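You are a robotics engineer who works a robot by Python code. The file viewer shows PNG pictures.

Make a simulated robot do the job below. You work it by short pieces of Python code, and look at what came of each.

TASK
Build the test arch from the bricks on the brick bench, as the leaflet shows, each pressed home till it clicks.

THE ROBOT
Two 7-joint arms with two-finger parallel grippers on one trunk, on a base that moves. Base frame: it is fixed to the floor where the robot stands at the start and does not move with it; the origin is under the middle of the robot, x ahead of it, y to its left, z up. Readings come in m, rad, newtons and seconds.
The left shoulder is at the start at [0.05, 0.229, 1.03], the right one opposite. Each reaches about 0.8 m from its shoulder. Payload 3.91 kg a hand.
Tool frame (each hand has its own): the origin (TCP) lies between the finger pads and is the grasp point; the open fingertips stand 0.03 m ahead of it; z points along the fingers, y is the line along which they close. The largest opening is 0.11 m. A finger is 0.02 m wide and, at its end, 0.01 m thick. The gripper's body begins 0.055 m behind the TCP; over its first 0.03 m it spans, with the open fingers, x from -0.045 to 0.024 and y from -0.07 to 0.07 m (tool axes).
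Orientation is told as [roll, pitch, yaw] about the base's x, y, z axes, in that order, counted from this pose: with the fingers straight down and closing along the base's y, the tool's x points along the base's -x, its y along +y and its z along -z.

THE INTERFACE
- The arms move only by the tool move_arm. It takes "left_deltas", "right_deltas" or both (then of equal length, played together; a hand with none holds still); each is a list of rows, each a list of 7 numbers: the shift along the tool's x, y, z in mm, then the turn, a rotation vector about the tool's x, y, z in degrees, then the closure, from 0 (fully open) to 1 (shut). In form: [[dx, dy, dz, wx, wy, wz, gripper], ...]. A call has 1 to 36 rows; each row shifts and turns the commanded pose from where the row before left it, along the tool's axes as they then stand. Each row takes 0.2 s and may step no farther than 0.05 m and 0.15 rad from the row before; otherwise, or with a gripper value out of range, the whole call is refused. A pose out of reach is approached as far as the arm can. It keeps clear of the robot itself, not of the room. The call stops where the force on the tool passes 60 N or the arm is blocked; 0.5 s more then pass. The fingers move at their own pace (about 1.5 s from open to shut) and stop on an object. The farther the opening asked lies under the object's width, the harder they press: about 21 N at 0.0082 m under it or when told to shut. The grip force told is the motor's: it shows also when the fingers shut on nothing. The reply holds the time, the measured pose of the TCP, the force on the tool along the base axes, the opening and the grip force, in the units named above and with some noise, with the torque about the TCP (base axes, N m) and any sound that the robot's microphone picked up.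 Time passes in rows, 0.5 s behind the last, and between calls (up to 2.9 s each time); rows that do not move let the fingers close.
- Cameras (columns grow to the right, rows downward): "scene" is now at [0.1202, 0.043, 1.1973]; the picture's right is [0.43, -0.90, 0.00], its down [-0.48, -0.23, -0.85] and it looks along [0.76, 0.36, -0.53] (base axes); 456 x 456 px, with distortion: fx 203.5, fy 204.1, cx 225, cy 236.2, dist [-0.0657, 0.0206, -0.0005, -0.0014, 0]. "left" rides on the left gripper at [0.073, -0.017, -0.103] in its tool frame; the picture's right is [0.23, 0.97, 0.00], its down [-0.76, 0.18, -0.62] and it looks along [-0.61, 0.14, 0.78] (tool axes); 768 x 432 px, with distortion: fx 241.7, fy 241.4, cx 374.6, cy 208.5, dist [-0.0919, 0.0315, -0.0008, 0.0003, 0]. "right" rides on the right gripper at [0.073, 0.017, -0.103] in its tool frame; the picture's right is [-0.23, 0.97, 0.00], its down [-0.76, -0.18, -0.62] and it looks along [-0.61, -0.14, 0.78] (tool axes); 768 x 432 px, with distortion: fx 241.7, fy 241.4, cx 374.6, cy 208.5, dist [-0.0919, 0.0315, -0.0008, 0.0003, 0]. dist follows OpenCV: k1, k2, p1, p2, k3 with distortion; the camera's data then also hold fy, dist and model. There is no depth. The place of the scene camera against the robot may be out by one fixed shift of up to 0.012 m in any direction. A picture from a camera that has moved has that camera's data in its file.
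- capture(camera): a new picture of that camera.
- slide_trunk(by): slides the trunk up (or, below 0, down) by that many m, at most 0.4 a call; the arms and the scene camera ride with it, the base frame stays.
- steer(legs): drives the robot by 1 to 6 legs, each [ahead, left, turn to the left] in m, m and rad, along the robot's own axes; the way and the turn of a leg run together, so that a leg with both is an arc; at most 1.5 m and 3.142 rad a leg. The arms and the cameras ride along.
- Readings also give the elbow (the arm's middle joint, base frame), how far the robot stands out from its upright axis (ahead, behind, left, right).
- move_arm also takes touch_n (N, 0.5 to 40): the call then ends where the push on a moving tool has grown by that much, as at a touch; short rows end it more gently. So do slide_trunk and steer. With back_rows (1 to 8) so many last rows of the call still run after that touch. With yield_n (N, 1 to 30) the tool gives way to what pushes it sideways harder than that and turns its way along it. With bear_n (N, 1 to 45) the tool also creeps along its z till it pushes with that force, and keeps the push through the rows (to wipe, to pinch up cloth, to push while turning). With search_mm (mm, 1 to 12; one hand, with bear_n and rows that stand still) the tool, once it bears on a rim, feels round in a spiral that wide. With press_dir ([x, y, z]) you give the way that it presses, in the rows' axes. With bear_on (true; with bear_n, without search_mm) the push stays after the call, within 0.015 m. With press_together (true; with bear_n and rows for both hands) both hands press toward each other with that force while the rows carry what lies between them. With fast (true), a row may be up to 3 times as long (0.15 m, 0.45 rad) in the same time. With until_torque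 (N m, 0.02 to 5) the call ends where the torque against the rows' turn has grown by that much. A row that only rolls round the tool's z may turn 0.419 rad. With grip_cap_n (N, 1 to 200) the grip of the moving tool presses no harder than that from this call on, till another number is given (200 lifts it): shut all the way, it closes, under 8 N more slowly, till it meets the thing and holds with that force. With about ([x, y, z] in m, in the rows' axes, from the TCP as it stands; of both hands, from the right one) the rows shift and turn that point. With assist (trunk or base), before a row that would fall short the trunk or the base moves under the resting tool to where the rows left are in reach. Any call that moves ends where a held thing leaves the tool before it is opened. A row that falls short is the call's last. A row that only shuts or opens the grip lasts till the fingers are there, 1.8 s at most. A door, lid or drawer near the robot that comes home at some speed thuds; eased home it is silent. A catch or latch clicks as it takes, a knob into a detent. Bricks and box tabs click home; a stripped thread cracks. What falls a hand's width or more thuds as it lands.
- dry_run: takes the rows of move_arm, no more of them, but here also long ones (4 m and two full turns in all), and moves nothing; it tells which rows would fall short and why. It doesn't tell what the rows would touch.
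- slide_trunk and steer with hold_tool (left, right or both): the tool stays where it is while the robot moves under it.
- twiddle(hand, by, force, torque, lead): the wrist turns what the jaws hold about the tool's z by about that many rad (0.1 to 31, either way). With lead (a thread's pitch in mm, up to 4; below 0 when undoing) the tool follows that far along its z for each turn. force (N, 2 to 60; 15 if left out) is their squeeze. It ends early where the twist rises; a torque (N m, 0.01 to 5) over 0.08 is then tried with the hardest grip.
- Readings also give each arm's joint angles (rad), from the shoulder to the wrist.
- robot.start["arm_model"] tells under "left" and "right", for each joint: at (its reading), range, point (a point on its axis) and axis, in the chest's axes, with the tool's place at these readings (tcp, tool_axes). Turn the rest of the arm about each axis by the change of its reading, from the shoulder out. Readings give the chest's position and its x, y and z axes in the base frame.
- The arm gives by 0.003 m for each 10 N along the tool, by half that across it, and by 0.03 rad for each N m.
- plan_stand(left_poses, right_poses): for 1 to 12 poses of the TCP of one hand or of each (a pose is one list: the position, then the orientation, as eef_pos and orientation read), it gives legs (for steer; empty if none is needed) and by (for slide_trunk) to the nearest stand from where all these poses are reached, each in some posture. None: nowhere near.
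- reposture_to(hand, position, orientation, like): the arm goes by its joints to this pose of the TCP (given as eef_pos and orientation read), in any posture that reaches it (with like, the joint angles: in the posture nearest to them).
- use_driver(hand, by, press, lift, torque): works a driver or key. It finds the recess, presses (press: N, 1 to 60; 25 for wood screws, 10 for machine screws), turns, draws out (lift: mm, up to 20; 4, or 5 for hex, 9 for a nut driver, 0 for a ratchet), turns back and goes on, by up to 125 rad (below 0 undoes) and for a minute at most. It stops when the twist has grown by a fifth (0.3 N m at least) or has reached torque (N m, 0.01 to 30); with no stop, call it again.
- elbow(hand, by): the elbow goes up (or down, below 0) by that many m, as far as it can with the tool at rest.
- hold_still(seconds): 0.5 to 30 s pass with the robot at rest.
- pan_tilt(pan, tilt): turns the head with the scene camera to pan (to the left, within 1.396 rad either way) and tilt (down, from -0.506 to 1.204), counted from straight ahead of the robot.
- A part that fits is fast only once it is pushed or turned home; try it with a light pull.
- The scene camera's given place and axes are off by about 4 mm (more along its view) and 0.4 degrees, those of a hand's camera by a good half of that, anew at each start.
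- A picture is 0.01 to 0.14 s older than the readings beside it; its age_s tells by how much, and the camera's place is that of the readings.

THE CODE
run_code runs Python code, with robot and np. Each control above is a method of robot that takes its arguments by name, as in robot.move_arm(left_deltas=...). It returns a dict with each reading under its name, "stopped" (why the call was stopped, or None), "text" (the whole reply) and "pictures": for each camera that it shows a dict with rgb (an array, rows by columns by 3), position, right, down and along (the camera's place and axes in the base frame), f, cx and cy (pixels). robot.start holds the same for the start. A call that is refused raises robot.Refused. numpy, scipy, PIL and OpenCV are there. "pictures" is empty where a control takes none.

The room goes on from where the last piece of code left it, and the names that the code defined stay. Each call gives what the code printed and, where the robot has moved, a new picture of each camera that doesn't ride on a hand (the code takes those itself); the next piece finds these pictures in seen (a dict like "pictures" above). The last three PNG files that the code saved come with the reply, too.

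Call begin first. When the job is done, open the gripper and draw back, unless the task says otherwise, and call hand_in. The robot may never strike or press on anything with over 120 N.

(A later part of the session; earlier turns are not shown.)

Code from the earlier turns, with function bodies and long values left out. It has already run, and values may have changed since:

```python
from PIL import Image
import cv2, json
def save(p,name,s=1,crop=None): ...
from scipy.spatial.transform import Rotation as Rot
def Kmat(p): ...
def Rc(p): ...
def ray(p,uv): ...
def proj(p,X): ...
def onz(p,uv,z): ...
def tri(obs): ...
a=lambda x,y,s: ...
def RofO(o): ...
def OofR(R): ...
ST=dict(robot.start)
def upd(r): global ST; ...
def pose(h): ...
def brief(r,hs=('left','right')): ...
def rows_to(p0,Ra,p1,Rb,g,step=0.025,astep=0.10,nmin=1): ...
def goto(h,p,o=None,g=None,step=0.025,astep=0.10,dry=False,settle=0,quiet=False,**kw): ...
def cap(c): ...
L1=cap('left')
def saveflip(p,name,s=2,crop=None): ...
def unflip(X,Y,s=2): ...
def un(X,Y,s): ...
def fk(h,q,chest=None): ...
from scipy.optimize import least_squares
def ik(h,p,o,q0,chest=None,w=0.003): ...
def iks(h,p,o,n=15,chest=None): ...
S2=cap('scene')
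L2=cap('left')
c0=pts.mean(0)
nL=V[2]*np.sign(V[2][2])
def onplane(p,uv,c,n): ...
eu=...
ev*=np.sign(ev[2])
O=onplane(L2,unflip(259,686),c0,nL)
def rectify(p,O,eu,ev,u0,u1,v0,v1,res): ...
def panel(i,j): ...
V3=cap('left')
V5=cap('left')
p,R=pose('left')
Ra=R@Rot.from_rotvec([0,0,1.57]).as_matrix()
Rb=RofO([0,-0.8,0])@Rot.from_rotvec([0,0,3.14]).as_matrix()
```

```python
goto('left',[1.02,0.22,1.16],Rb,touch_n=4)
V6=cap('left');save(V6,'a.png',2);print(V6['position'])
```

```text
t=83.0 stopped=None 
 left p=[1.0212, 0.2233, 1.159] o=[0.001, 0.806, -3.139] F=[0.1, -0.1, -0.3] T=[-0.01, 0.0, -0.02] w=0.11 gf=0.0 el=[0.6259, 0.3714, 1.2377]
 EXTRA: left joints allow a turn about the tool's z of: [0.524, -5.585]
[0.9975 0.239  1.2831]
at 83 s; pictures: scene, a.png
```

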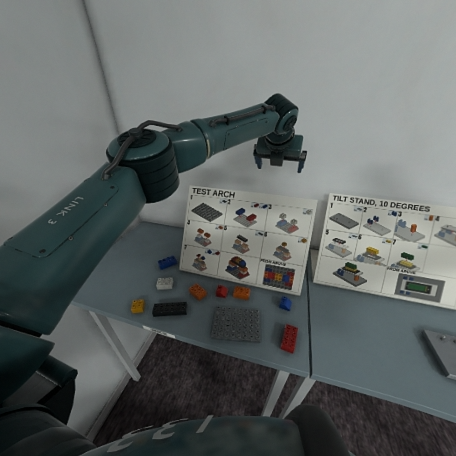

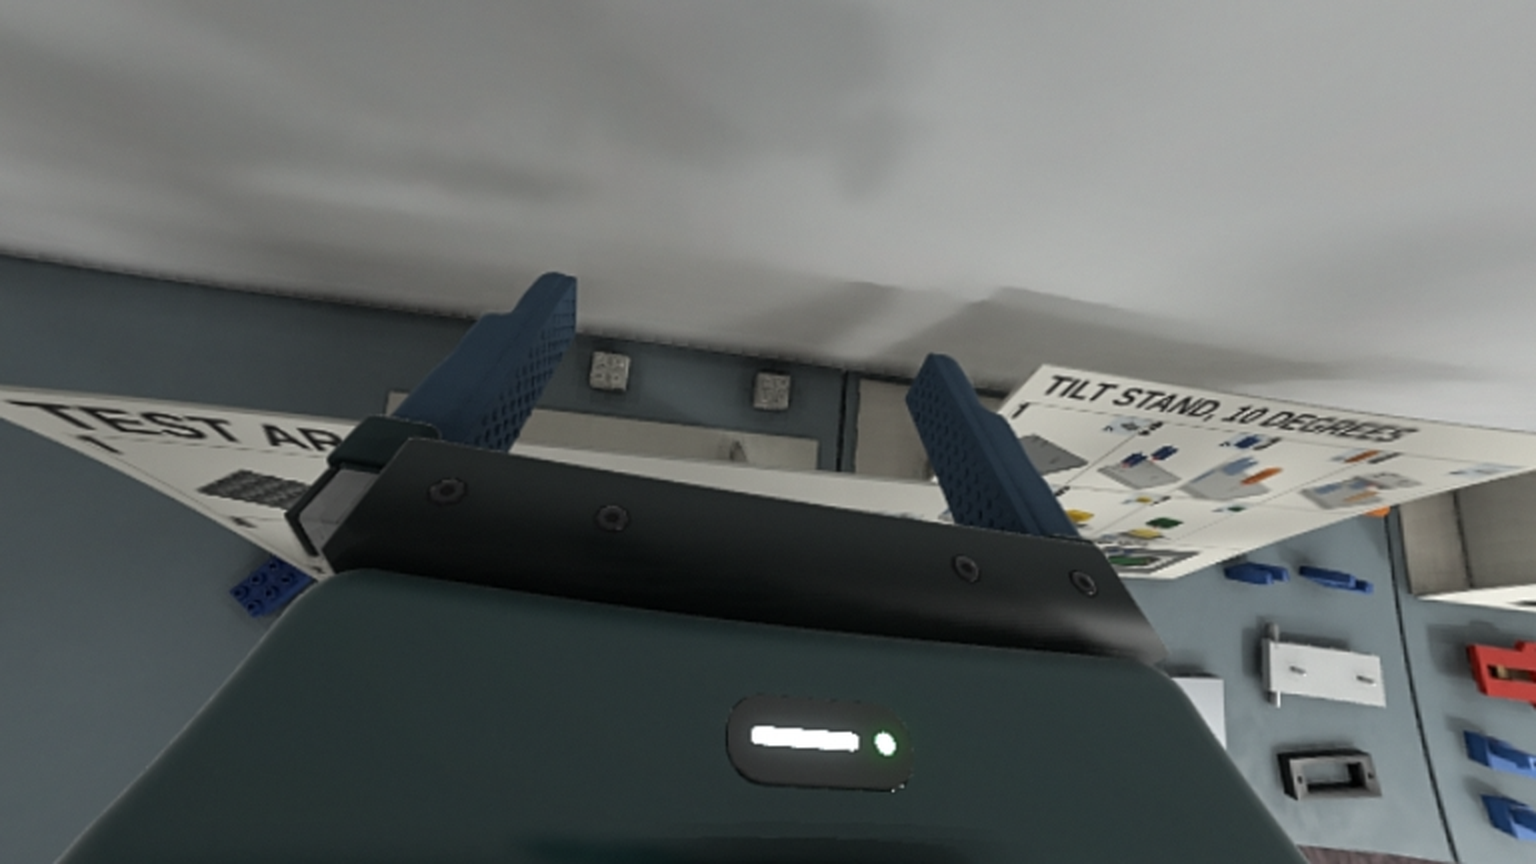

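```python
for n,uv,z in [('w1',(609,370),0.82),('w2',(771,390),0.82),('edge',(700,350),0.8),('edge',(843,370),0.8),('edge',(300,300),0.8),('footL',(388,392),0.8),('footR',(818,441),0.8),('gus',(737,442),0.8)]:
    print(n,onz(V6,un(*uv,2),z))
goto('left',[1.045,0.36,1.14],Rb,touch_n=4)
V7=cap('left');save(V7,'a.png',2);print(V7['position'])
```

```text
w1 [1.0858 0.3122 0.82  ]
w2 [1.0963 0.1548 0.82  ]
edge [1.1277 0.2304 0.8   ]
edge [1.1372 0.077  0.8   ]
edge [1.1013 0.6163 0.8   ]
footL [1.0295 0.5151 0.8   ]
footR [1.0568 0.0936 0.8   ]
gus [1.0413 0.1773 0.8   ]
t=89.0 stopped=None 
 left p=[1.042, 0.3589, 1.1411] o=[0.006, 0.797, -3.137] F=[-0.1, 0.2, -0.2] T=[0.0, 0.05, 0.02] w=0.11 gf=0.1 el=[0.6223, 0.4365, 1.2194]
 EXTRA: left joints allow a turn about the tool's z of: [0.175, -5.76]
[1.0187 0.3755 1.2642]
at 89 s; pictures: scene, a.png
```

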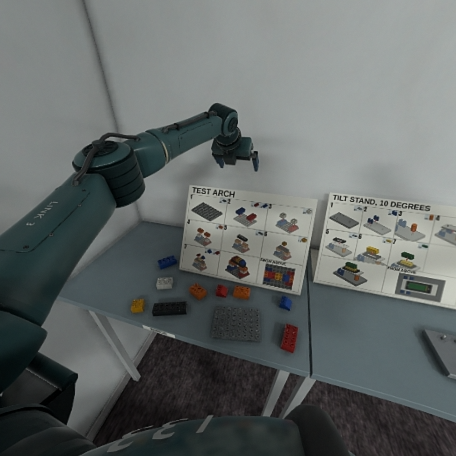

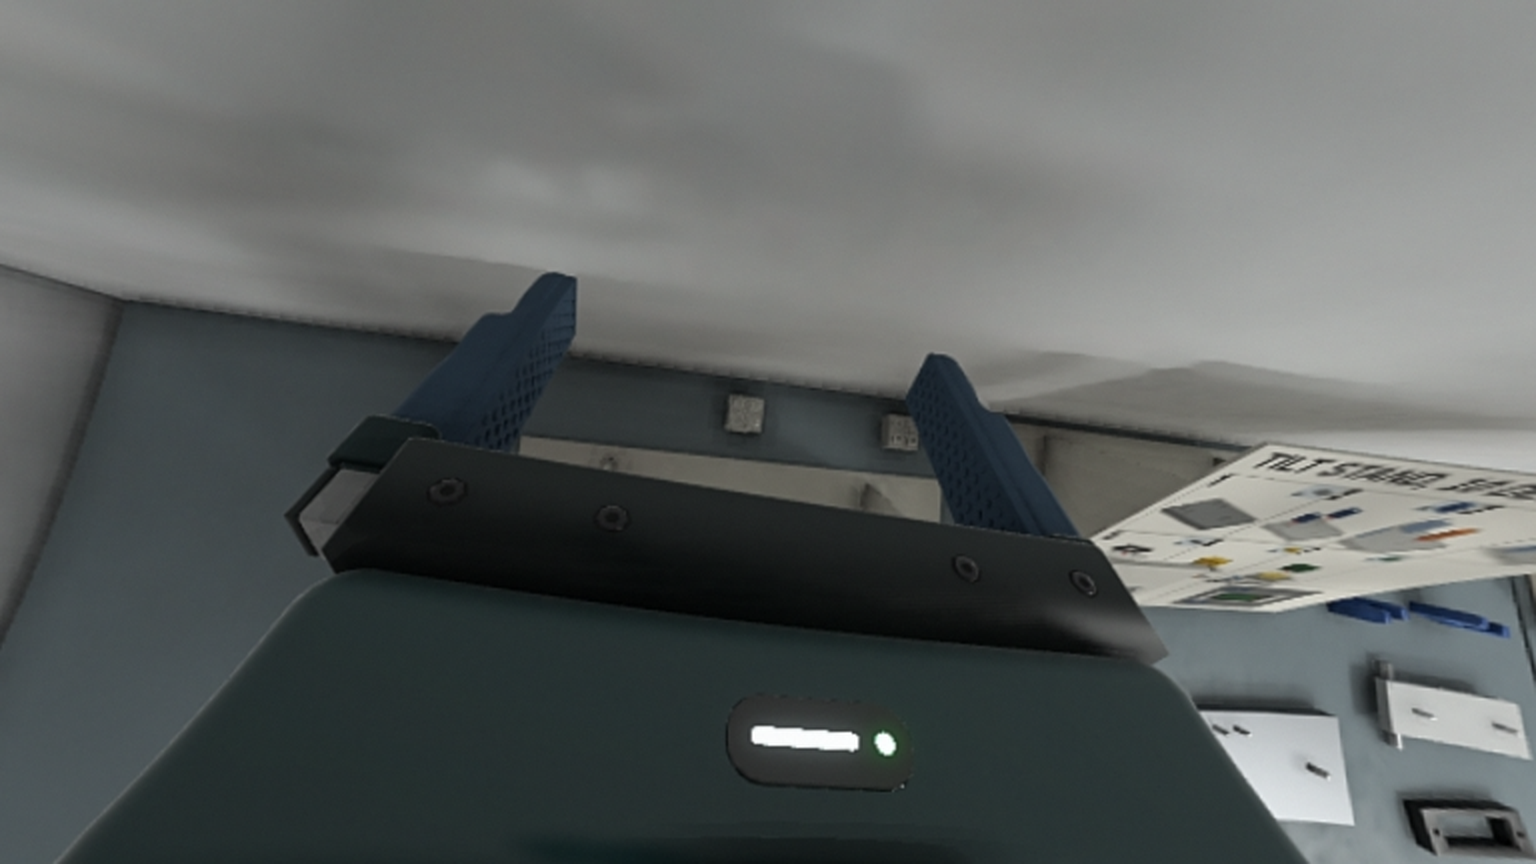

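```python
goto('left',[0.90,0.33,1.20],Rb,quiet=True)
goto('left',[0.85,0.36,1.20],Ra,astep=0.14,quiet=True)
goto('left',[0.78,0.42,1.18],[0,-0.8,0],astep=0.14)
print('w1',tri([(V6,un(609,370,2)),(V7,un(745,412,2))]))
print('w2',tri([(V6,un(771,390,2)),(V7,un(901,431,2))]))
print('gusR',tri([(V6,un(737,442,2)),(V7,un(866,484,2))]))
print('gusL',tri([(V5,unflip(1057,797)),(V7,un(609,457,2))]))
print('footL',tri([(V6,un(388,392,2)),(V5,unflip(913,797)),(V3,unflip(880,570))]))
print('tblcorner',tri([(V7,un(125,303,2)),(V5,unflip(270,678))]))
# wall corner as a vertical line
A=[];b=[]
for p,uv in [(V5,unflip(243,660)),(V5,unflip(330,150)),(V7,un(0,265,2)),(V7,un(100,293,2)),(L1,unflip(330,490)),(L1,unflip(243,30)),(L2,unflip(272,450))]:
    d=ray(p,uv)[:2];d/=np.linalg.norm(d);n=np.array([-d[1],d[0]]);A.append(n);b.append(n@p['position'][:2])
x=np.linalg.lstsq(np.array(A),np.array(b),rcond=None)[0];print('wall corner',x,np.array(A)@x-b)
print('gusset top',[onplane(V5,unflip(*uv),np.array([1.03,0.425,0.8]),eu) for uv in [(1057,797),(1170,610)]])
print('lf top',tri([(V6,un(0,387,2)),(V5,unflip(1110,315))]))
for uv in [(0,387),(200,405),(600,455),(900,480)]: print(onplane(V6,un(*uv,2),c0,nL))
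```

```text
t=96.3 stopped=None 
 left p=[0.7798, 0.4201, 1.1807] o=[-0.001, -0.8, 0.004] F=[-0.4, 0.0, 0.5] T=[-0.01, 0.0, 0.03] w=0.11 gf=0.0 el=[0.4645, 0.6337, 1.203]
 EXTRA: left joints allow a turn about the tool's z of: [3.84, -2.094]
w1 (array([1.0864, 0.3136, 0.8122]), [array([-0.1,  0.4]), array([ 0.2, -0.4])])
w2 (array([1.0964, 0.154 , 0.8145]), [array([-0.2,  0.5]), array([ 0.2, -0.5])])
gusR (array([1.0393, 0.1777, 0.8002]), [array([-0.3,  0.9]), array([ 0.3, -0.9])])
gusL (array([1.023 , 0.4314, 0.8084]), [array([-1.3, -0.8]), array([-0.4, -0.6])])
footL (array([1.0293, 0.5148, 0.7996]), [array([0.2, 0.2]), array([-0. , -1.7]), array([-0. ,  1.1])])
tblcorner (array([1.0816, 0.8625, 0.7993]), [array([-0.3, -0.1]), array([-0.2, -0.2])])
wall corner [1.0857 0.8805] [ 0.0006  0.0006  0.0004  0.0005 -0.0028  0.0011 -0.0003]
gusset top [array([1.0311, 0.4251, 0.803 ]), array([0.9934, 0.4219, 0.9286])]
lf top (array([0.9881, 0.4938, 1.0583]), [array([8.7, 2. ]), array([2. , 2.7])])
[0.9906 0.4443 1.1051]
[0.9939 0.3986 1.1041]
[1.0006 0.2656 1.0954]
[1.0105 0.1448 1.095 ]
at 96 s; pictures: scene
```

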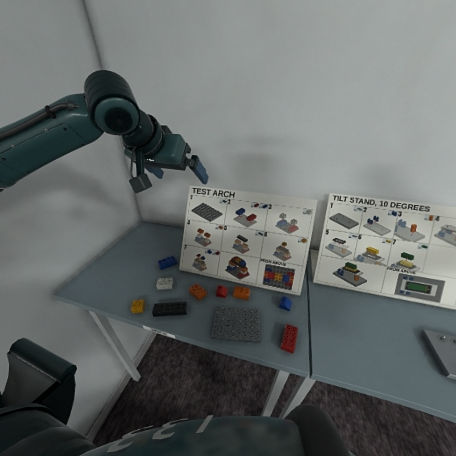

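```python
E=O+ev*0.16   # point on the left edge of the sheet
print(E)
goto('left',E-eu*0.05+nL*0.05,[0,-0.8,0.083],g=1.0,settle=2)
goto('left',E-eu*0.04,[0,-0.8,0.083],touch_n=3,step=0.01)
V8=cap('left');saveflip(V8,'a.png',2);S3=cap('scene')
```

```text
[0.9067 0.5065 0.949 ]
t=99.6 stopped=None 
 left p=[0.8593, 0.5527, 0.9722] o=[-0.004, -0.798, 0.079] F=[0.2, 0.0, 0.3] T=[0.03, 0.04, -0.01] w=0.0 gf=16.5 el=[0.4419, 0.6467, 1.1445]
 EXTRA: left joints allow a turn about the tool's z of: [3.84, -2.269]
t=102.2 stopped=None 
 left p=[0.9022, 0.5476, 0.9495] o=[0.007, -0.801, 0.081] F=[0.5, -0.7, 0.5] T=[0.02, -0.04, 0.02] w=0.0 gf=16.3 el=[0.4855, 0.6242, 1.1342]
 EXTRA: left joints allow a turn about the tool's z of: [4.014, -2.443]
at 102 s; pictures: scene, a.png
```

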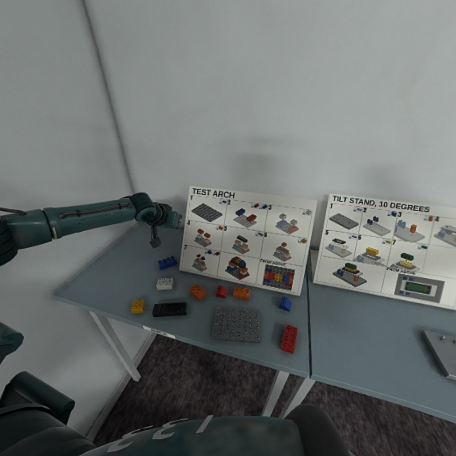

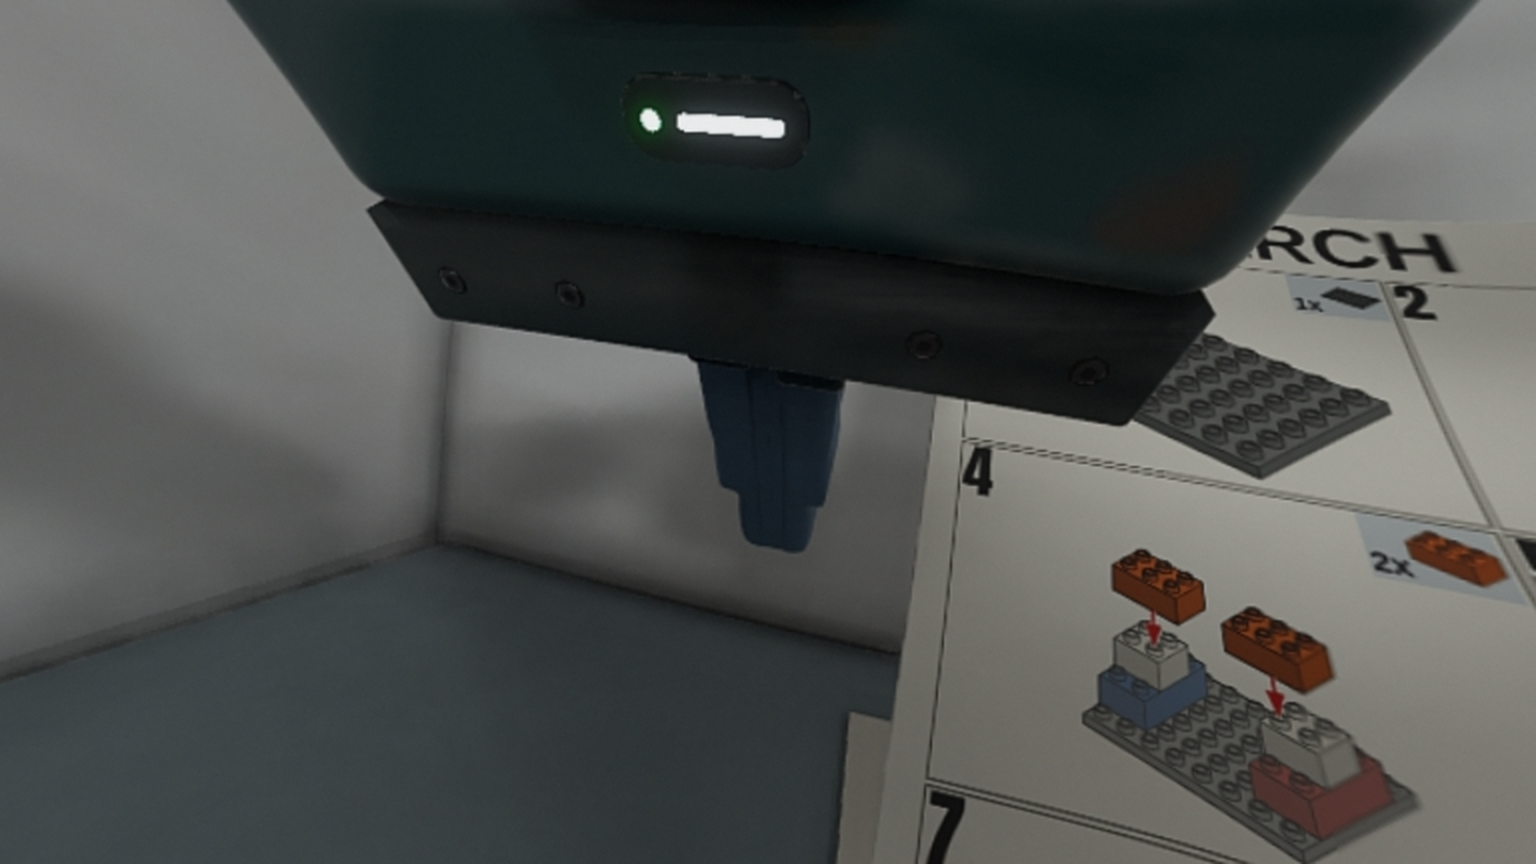

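```python
goto('left',E-eu*0.006,[0,-0.8,0.083],touch_n=2.5,step=0.002)
r=upd(robot.hold_still(seconds=0.6));brief(r,('left',))
print((pose('left')[0]-E)@eu)
V9=cap('left');saveflip(V9,'a.png',2)
```

```text
t=106.2 stopped=None 
 left p=[0.9085, 0.5112, 0.9473] o=[0.007, -0.799, 0.079] F=[0.7, 0.8, 0.1] T=[0.01, 0.01, 0.01] w=0.0 gf=16.6 el=[0.4998, 0.6198, 1.1322]
 EXTRA: left joints allow a turn about the tool's z of: [4.189, -2.269]
t=106.8 stopped=None 
 left p=[0.9086, 0.511, 0.9474] o=[0.007, -0.8, 0.08] F=[-0.2, 0.1, -0.6] T=[0.03, -0.03, 0.03] w=0.0 gf=16.3 el=[0.4998, 0.6198, 1.1322]
-0.004369879723440785
at 107 s; pictures: scene, a.png
```

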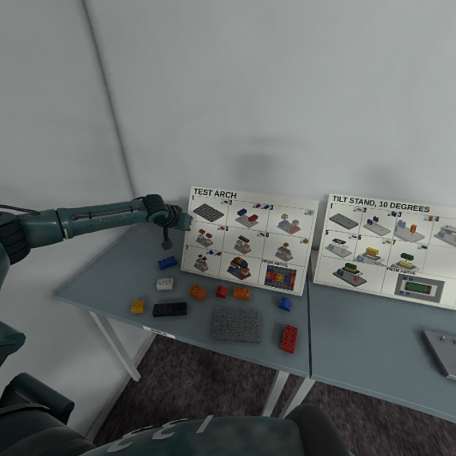

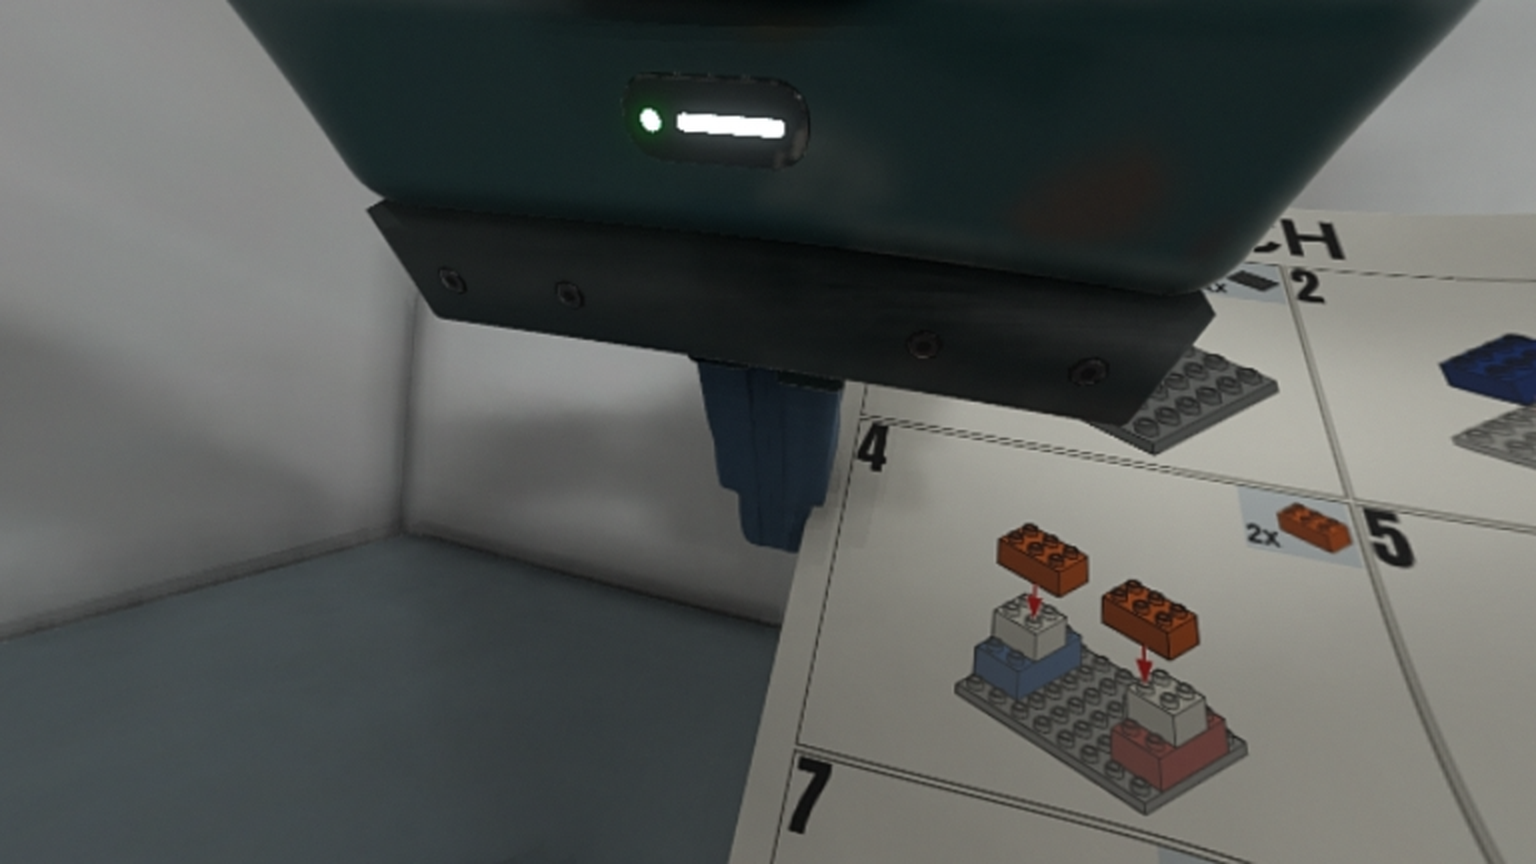

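```python
for nm,p,uv in [('before',V8,(928,779)),('after',V9,(795,746))]:
    X=onplane(p,unflip(*uv),c0,nL);print(nm,X,(X-O)@eu)
goto('left',E-eu*0.04,[0,-0.8,0.083],quiet=True)
goto('left',[0.78,0.55,1.08],[0,-0.6,0.0],g=0.0)
S4=cap('scene')
a=np.hstack([S3['rgb'][170:350,150:340],S4['rgb'][170:350,150:340]])
Image.fromarray(a).resize((1520,720),Image.LANCZOS).save('a.png')
```

```text
before [0.8781 0.4989 0.891 ] 0.005131932311630767
after [0.8785 0.4922 0.8908] 0.01186171515501519
t=110.0 stopped=None 
 left p=[0.781, 0.55, 1.079] o=[0.001, -0.603, -0.004] F=[0.6, -0.6, 0.0] T=[0.0, 0.03, -0.02] w=0.1097 gf=0.1 el=[0.4031, 0.6622, 1.1644]
 EXTRA: left joints allow a turn about the tool's z of: [3.316, -2.443]
at 110 s; pictures: scene, a.png
```

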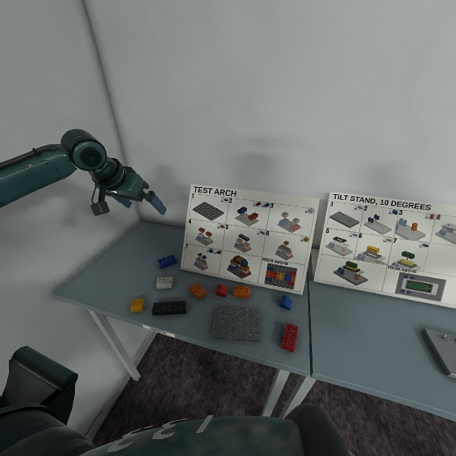

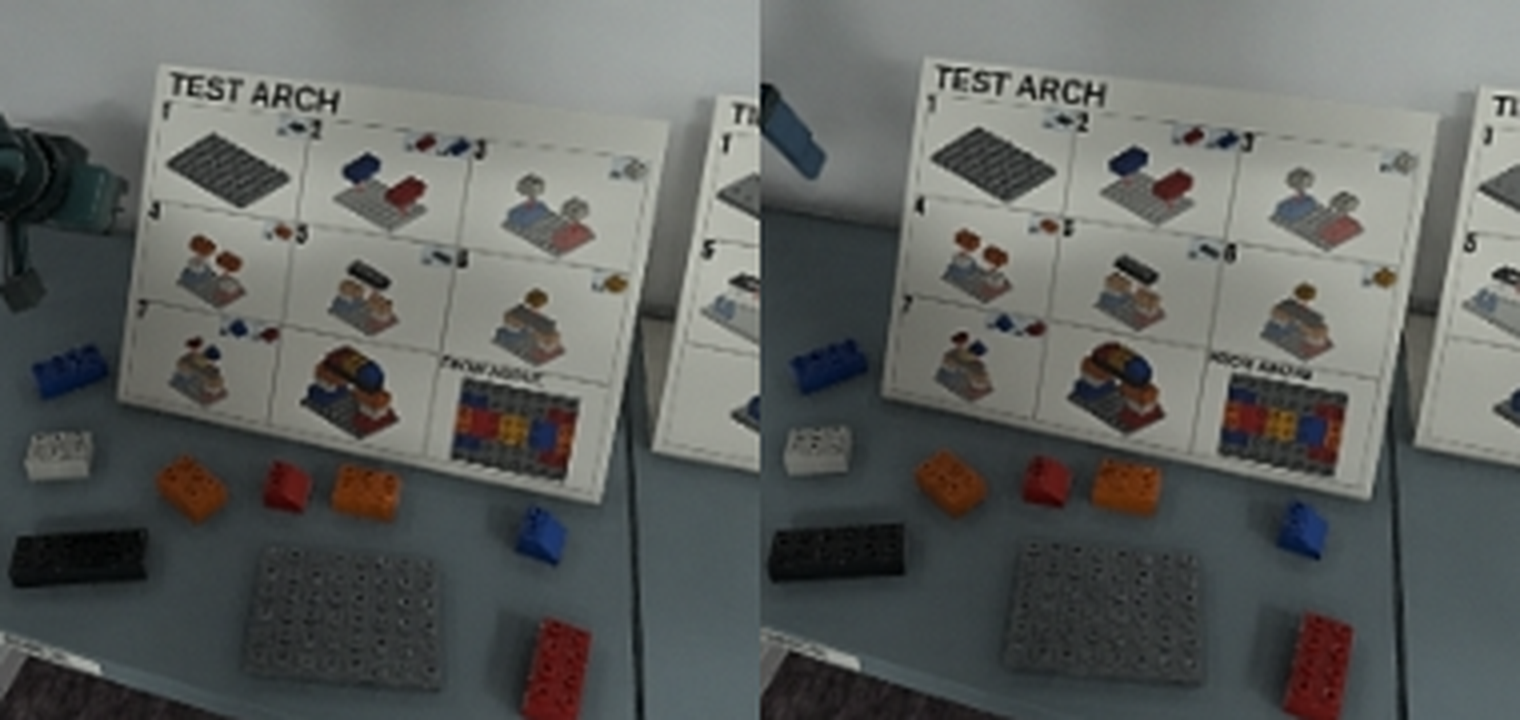

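```python
def snap(h='left',n=3):
    # picture plus averaged tool pose
    ps=[];os_=[];ims=[]
    for i in range(n):
        r=robot.capture(camera=h);p=r['pictures'][h];ims.append(p['rgb'].astype(float))
        ps.append(p['position']);os_.append(Rc(p))
    p=dict(p);p['rgb']=np.mean(ims,0).round().astype(np.uint8)
    p['position']=np.mean(ps,0);M=Rot.from_matrix(os_).mean().as_matrix()
    p['right'],p['down'],p['along']=M.T
    p['tcp']=np.array(ST[h+'_eef_pos']);p['o']=np.array(ST[h+'_orientation']);p['sd']=np.std(ps,0)
    return p
r=robot.capture(camera='left');print(r.keys());print(r['text'])
goto('left',[0.70,0.30,1.0],[0,0,0.27],quiet=True)
print(ST['left_joint angles'])
goto('left',[0.70,0.24,0.90],[0,0,0.27],settle=2)
print(ST['left_joint angles'])
C=[snap()];print(C[0]['sd'],C[0]['position'],C[0]['tcp'])
saveflip(C[0],'a.png',2)
def topview(p,c,z,half=0.1,res=0.0002,yaw=0):
    # rows: +x up ; cols: -y right
    ex=np.array([np.cos(yaw),np.sin(yaw),0]);ey=np.array([-np.sin(yaw),np.cos(yaw),0])
    return rectify(p,np.array([c[0],c[1],z]),-ey,ex,-half,half,-half,half,res)
Image.fromarray(topview(C[0],(0.70,0.24),0.81)).save('b.png')
```

```text
dict_keys(['stopped', 'text', 'taken', 'pictures'])
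taken
[1.763, 0.791, -1.656, 1.946, 1.716, -1.569, 1.426]
t=114.0 stopped=None 
 left p=[0.6993, 0.2409, 0.9007] o=[-0.001, 0.002, 0.265] F=[-0.3, -0.4, 0.7] T=[0.0, 0.0, -0.01] w=0.1097 gf=0.0 el=[0.5981, 0.5202, 1.145]
 EXTRA: left joints allow a turn about the tool's z of: [4.538, -1.396]
[1.58, 0.602, -1.759, 1.874, 1.525, -1.395, 1.541]
[0. 0. 0.] [0.6346 0.2062 1.0038] [0.6993 0.2409 0.9007]
at 114 s; pictures: scene, a.png, b.png
```

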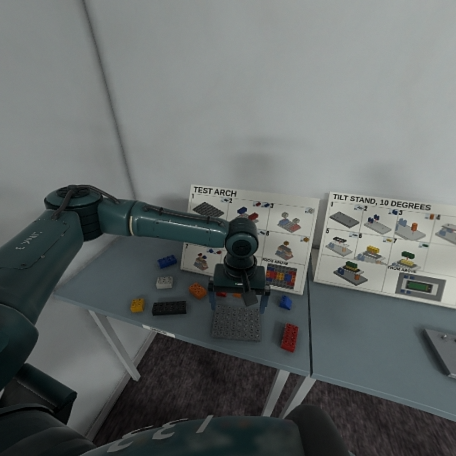

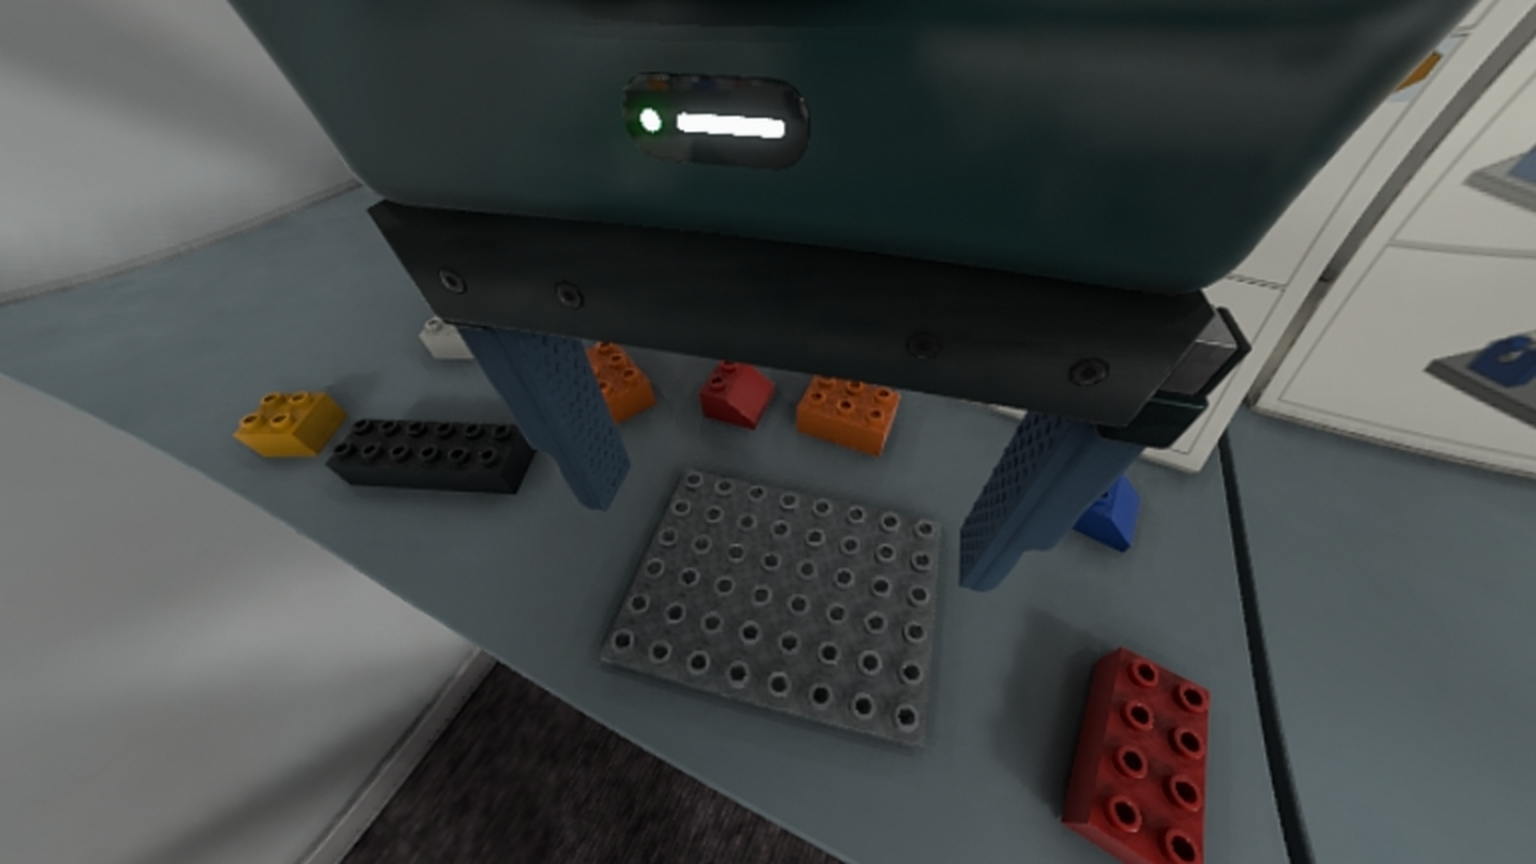

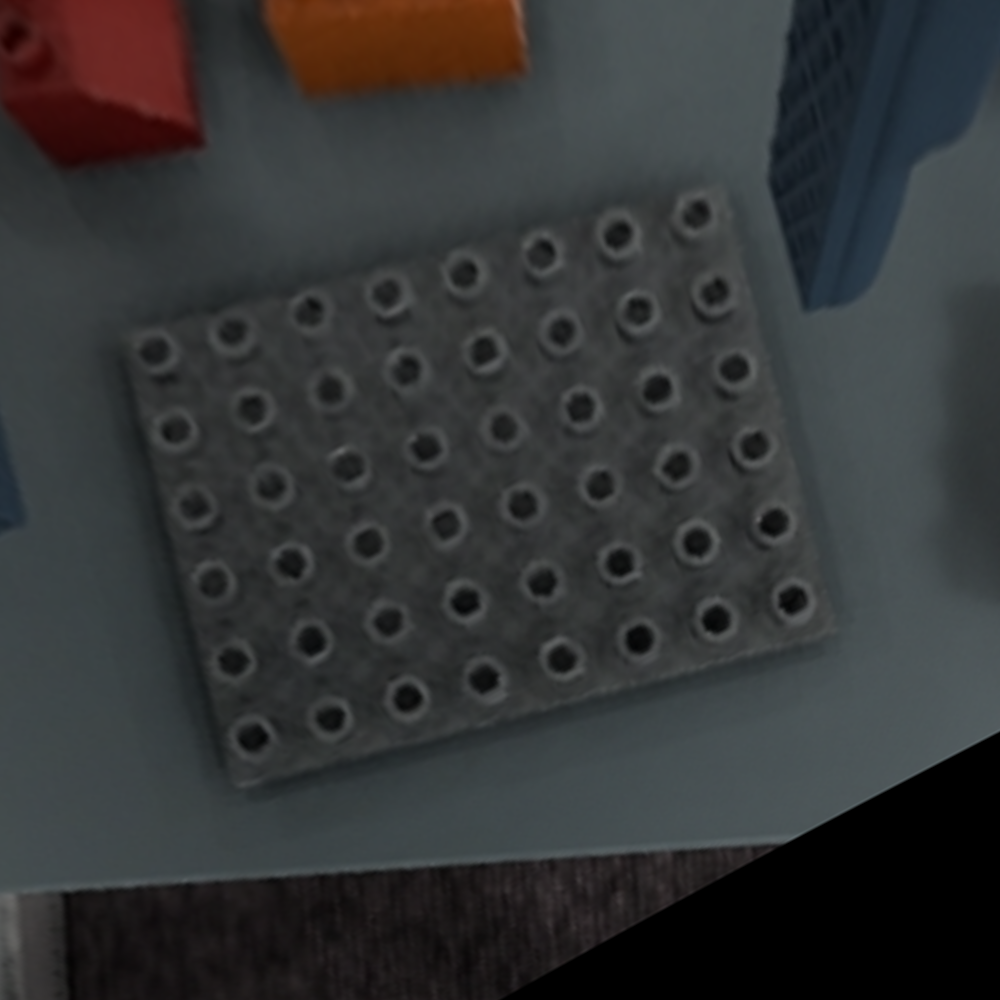

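```python
PC=np.array([0.704,0.245,0.81])
views=[([0.70,0.245,0.87],[0,0,0.25]),([0.72,0.245,0.95],[0,0,0.25]),([0.70,0.245,0.90],[0,0,1.0]),([0.70,0.245,0.89],[0,0,1.55]),([0.70,0.245,0.90],[0,-0.4,0.25]),([0.70,0.245,0.90],[0,0,-0.5]),([0.70,0.245,0.89],[0,0,-1.32]),([0.70,0.245,0.92],[0,0,-2.0]),([0.70,0.245,0.90],[0.25,0.1,-0.8])]
for p,o in views:
    r=goto('left',p,o,settle=3,quiet=True,astep=0.14)
    if r['stopped'] or 'reach' in r['text']: brief(r,('left',))
    C.append(snap(n=1))
    R=RofO(C[-1]['o']);print(np.round(R.T@(C[-1]['position']-C[-1]['tcp']),4),Rot.from_matrix(R.T@Rc(C[-1])).as_rotvec(),C[-1]['tcp']-p,ST['left_joint angles'][6])
T=[cv2.resize(topview(c,(0.70,0.24),0.81),(380,380),interpolation=cv2.INTER_AREA) for c in C[1:]]
Image.fromarray(np.vstack([np.hstack(T[i*3:i*3+3]) for i in range(3)])).save('a.png')
```

```text
[ 0.0732 -0.0167 -0.1026] [-0.5652 -0.4483  1.288 ] [0.0014 0.0023 0.    ] 1.524
[ 0.0729 -0.0178 -0.1035] [-0.5696 -0.4496  1.2872] [-0.0005 -0.0004 -0.0004] 1.459
[ 0.0728 -0.0172 -0.1038] [-0.5676 -0.4477  1.2875] [-0.001  -0.0006 -0.0002] 2.278
[ 0.0731 -0.0182 -0.1019] [-0.567  -0.4502  1.2852] [-0.0001  0.001  -0.0005] 2.817
[ 0.0746 -0.0174 -0.1019] [-0.5679 -0.4504  1.2904] [ 0.0019 -0.0001  0.001 ] 1.895
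[ 0.0725 -0.0187 -0.1031] [-0.5673 -0.4498  1.2881] [-0.0016  0.0004 -0.0004] 0.775
[ 0.0717 -0.0187 -0.1033] [-0.5705 -0.4505  1.2873] [ 0.0006  0.0013 -0.0006] -0.051
[ 0.073  -0.0156 -0.1032] [-0.5676 -0.4516  1.2873] [-0.001  -0.0017  0.    ] -0.721
[ 0.0728 -0.0171 -0.1022] [-0.5679 -0.4529  1.2884] [ 0.001  -0.0013  0.0009] 0.641
at 131 s; pictures: scene, a.png
```

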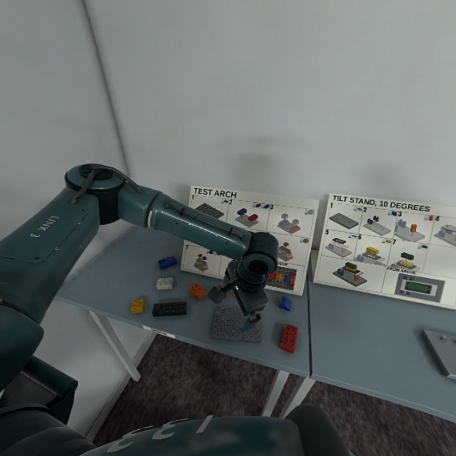

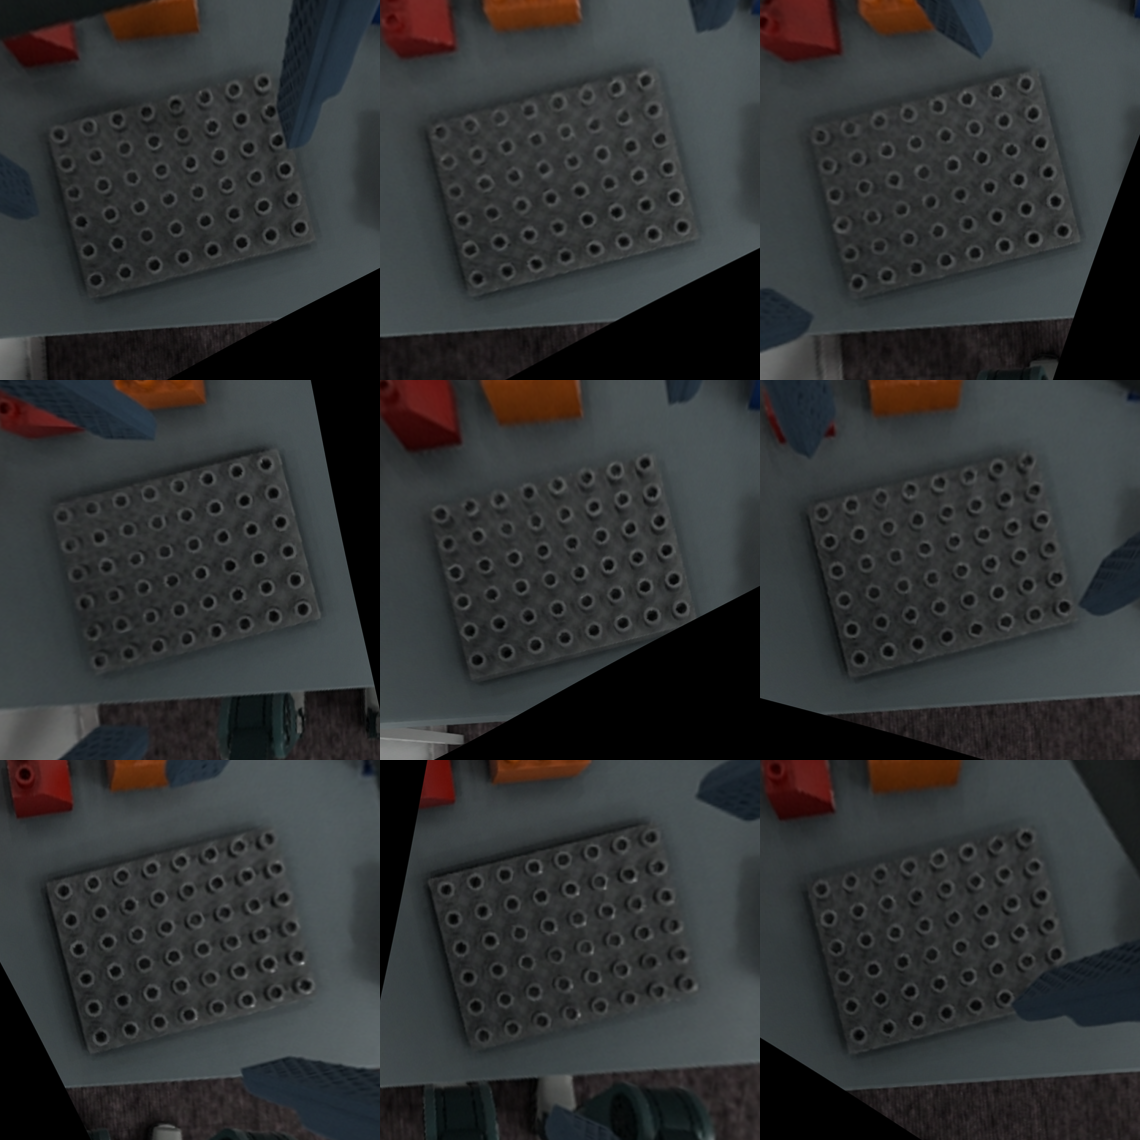

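```python
RES=0.0002
def ringT(ri=0.0029,ro=0.0047):
    n=int(0.0052/RES);yy,xx=np.mgrid[-n:n+1,-n:n+1];r=np.hypot(xx,yy)*RES
    inner=1/(1+np.exp((r-ri)/0.0003));outer=1/(1+np.exp((r-ro)/0.0003))
    ring=outer-inner
    return (ring/ring.sum()-inner/inner.sum()).astype(np.float32)
RT=ringT()
def detect(p,X,Rp=np.eye(3),sr=0.004,chan=None):
    out=[];ex,ey=Rp[:,0],Rp[:,1]
    n=int((0.0052+sr)/RES);yy,xx=np.mgrid[-n:n+1,-n:n+1]
    g=p['rgb'].astype(np.float32).max(2) if chan is None else p['rgb'].astype(np.float32)@np.array(chan,np.float32)
    for x in X:
        G=x+(xx[...,None]*ex+yy[...,None]*ey)*RES
        uv=proj(p,G.reshape(-1,3)).reshape(xx.shape+(2,)).astype(np.float32)
        if uv[n,n,0]<8 or uv[n,n,1]<8 or uv[n,n,0]>g.shape[1]-8 or uv[n,n,1]>g.shape[0]-8: out.append((np.nan,np.nan,0));continue
        pa=cv2.remap(g,uv[...,0],uv[...,1],cv2.INTER_CUBIC,borderMode=cv2.BORDER_REPLICATE)
        m=cv2.matchTemplate(pa,RT,cv2.TM_CCOEFF_NORMED)
        j,i=np.unravel_index(m.argmax(),m.shape);k=(m.shape[0]-1)//2
        if i in(0,m.shape[1]-1) or j in(0,m.shape[0]-1): out.append((np.nan,np.nan,0));continue
        di=.5*(m[j,i-1]-m[j,i+1])/(m[j,i-1]-2*m[j,i]+m[j,i+1]);dj=.5*(m[j-1,i]-m[j+1,i])/(m[j-1,i]-2*m[j,i]+m[j+1,i])
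        u=proj(p,x+((i+di-k)*ex+(j+dj-k)*ey)*RES)[0]
        out.append((u[0],u[1],m.max()))
    return np.array(out)
def Rz(a): return Rot.from_rotvec([0,0,a]).as_matrix()
PITCH=0.016
def grid(nx,ny,pitch=PITCH): return np.array([[(i-(nx-1)/2)*pitch,(j-(ny-1)/2)*pitch,0] for i in range(nx) for j in range(ny)])
GP=grid(6,8)
X0=np.array([0.7047,0.2453,0.809])+GP@Rz(0.25).T
D=[detect(c,X0,sr=0.005) for c in C]
print([int((d[:,2]>0.55).sum()) for d in D])
def corr(p,cal):
    q=dict(p);R=Rc(p);q['position']=p['position']+R@cal[:3];M=R@Rot.from_rotvec(cal[3:6]).as_matrix()
    q['right'],q['down'],q['along']=M.T;return q
def res(x,pitchfree=True):
    X=x[6:9]+grid(6,8,x[10])@Rz(x[9]).T;o=[]
    for c,d in zip(C,D):
        ok=d[:,2]>0.55
        o.append((proj(corr(c,x[:6]),X[ok])-d[ok,:2]).ravel())
    return np.concatenate(o+[x[:3]/0.003*0.5,x[3:6]/0.005*0.5])
s=least_squares(res,np.r_[np.zeros(6),0.7047,0.2453,0.809,0.25,0.016],loss='soft_l1',f_scale=0.3,x_scale=0.001)
print(np.round(s.x*1000,2),np.sqrt(np.mean(s.fun**2)))
x=s.x;X=x[6:9]+grid(6,8,x[10])@Rz(x[9]).T
for c,d in zip(C,D):
    ok=d[:,2]>0.55;q=corr(c,x[:6]);e=np.array([onz(q,u,x[8]) for u in d[ok,:2]])-X[ok]
    print(np.round(np.median(e,0)*1000,2),np.round(e.std(0)*1000,2))
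```

```text
[48, 48, 48, 48, 48, 48, 48, 48, 48, 46]
[ -2.12  -2.02  -2.76  -4.47  -2.17  11.57 704.96 242.93 807.69 236.89
  16.19] 0.5837479487019809
[-0.03  0.13  0.  ] [0.15 0.2  0.  ]
[0.04 0.38 0.  ] [0.11 0.11 0.  ]
[ 0.01 -0.25  0.  ] [0.16 0.17 0.  ]
[-0.08 -0.22  0.  ] [0.13 0.23 0.  ]
[0.97 0.26 0.  ] [0.21 0.2  0.  ]
[-0.17  0.02  0.  ] [0.25 0.17 0.  ]
[-0.77 -1.02  0.  ] [0.12 0.13 0.  ]
[-0.6  -0.38  0.  ] [0.12 0.17 0.  ]
[ 0.68 -0.3   0.  ] [0.1  0.13 0.  ]
[0.32 0.27 0.  ] [0.09 0.11 0.  ]
at 131 s; pictures: none, as the robot has not moved
```

```python
def res2(x):
    X=x[6:9]+GP@Rz(x[9]).T;o=[]
    for k,(c,d) in enumerate(zip(C,D)):
        ok=d[:,2]>0.55;e=x[10+6*k:16+6*k]
        o.append((proj(corr(corr(c,x[:6]),e),X[ok])-d[ok,:2]).ravel()/0.2)
        o.append(e[:3]/0.0006);o.append(e[3:]/0.002)
    return np.concatenate(o+[x[:3]/0.002,x[3:6]/0.004])
s2=least_squares(res2,np.r_[s.x[:10],np.zeros(60)],loss='soft_l1',f_scale=1.5,x_scale=0.001)
print(np.round(s2.x[:10]*1000,2),np.sqrt(np.mean(s2.fun**2))*0.2)
print(np.round(s2.x[10:].reshape(-1,6)*1000,2))
```

```text
[ -1.57  -0.68  -1.48  -0.57  -0.25   1.24 705.12 243.12 809.46 247.26] 0.10120213586722633
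[[-0.26 -0.28  0.74 -0.61 -0.55  0.02]
 [-0.47 -0.16 -0.4  -0.78 -1.43  0.81]
 [ 0.21  0.04 -0.24 -0.45  0.73  0.64]
 [-0.32 -0.04  0.87  0.32 -0.44 -0.7 ]
 [ 0.55  0.47 -1.3   1.06 -0.42  0.82]
 [-0.22  0.34 -0.41 -1.71  0.88 -0.9 ]
 [ 0.65  0.17  0.65 -0.44  2.25 -0.1 ]
 [ 0.54 -0.11  0.17  0.69  0.74 -0.57]
 [-0.43 -0.21  0.1   1.23 -1.13 -0.14]
 [-0.21 -0.23 -0.45  0.46 -0.4   0.43]]
at 131 s; pictures: none, as the robot has not moved
```

```python
CAL=s2.x[:6].copy();PL=dict(c=s2.x[6:9].copy(),yaw=s2.x[9])
def look(h='left'):
    p=snap(h,n=1)
    return corr(p,CAL) if h=='left' else p
goto('left',[0.73,0.20,0.95],[0,0,0.0],settle=2,quiet=True);W1=look()
goto('left',[0.73,0.44,0.95],[0,0,0.0],settle=2,quiet=True);W2=look()
goto('left',[0.82,0.55,0.93],[0,-0.15,0.0],settle=2);W3=look()
def mapview(p,x0,x1,y0,y1,z,res=0.0003,gridstep=0.05):
    im=rectify(p,np.array([0,0,z]),np.array([0,-1.,0]),np.array([1.,0,0]),-y1,-y0,x0,x1,res).copy()
    for x in np.arange(np.ceil(x0/gridstep)*gridstep,x1,gridstep):
        r=int((x1-x)/res);cv2.line(im,(0,r),(12,r),(255,255,0),1);cv2.putText(im,'%.2f'%x,(14,r+4),0,0.45,(255,255,0),1)
    for y in np.arange(np.ceil(y0/gridstep)*gridstep,y1,gridstep):
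        c=int((y1-y)/res);cv2.line(im,(c,0),(c,12),(255,255,0),1);cv2.putText(im,'%.2f'%y,(c-15,26),0,0.45,(255,255,0),1)
    return im
Image.fromarray(mapview(W1,0.62,0.90,0.05,0.40,0.822)).save('a.png')
Image.fromarray(mapview(W2,0.62,0.90,0.30,0.65,0.822)).save('b.png')
Image.fromarray(mapview(W3,0.72,1.0,0.40,0.75,0.822)).save('c.png')
```

```text
t=139.2 stopped=None 
 left p=[0.8193, 0.5489, 0.9311] o=[-0.004, -0.152, -0.003] F=[-0.2, 0.2, 1.0] T=[-0.01, 0.04, -0.06] w=0.1097 gf=0.1 el=[0.5021, 0.6209, 1.1614]
 EXTRA: left joints allow a turn about the tool's z of: [3.316, -2.618]
at 139 s; pictures: scene, a.png, b.png, c.png
```

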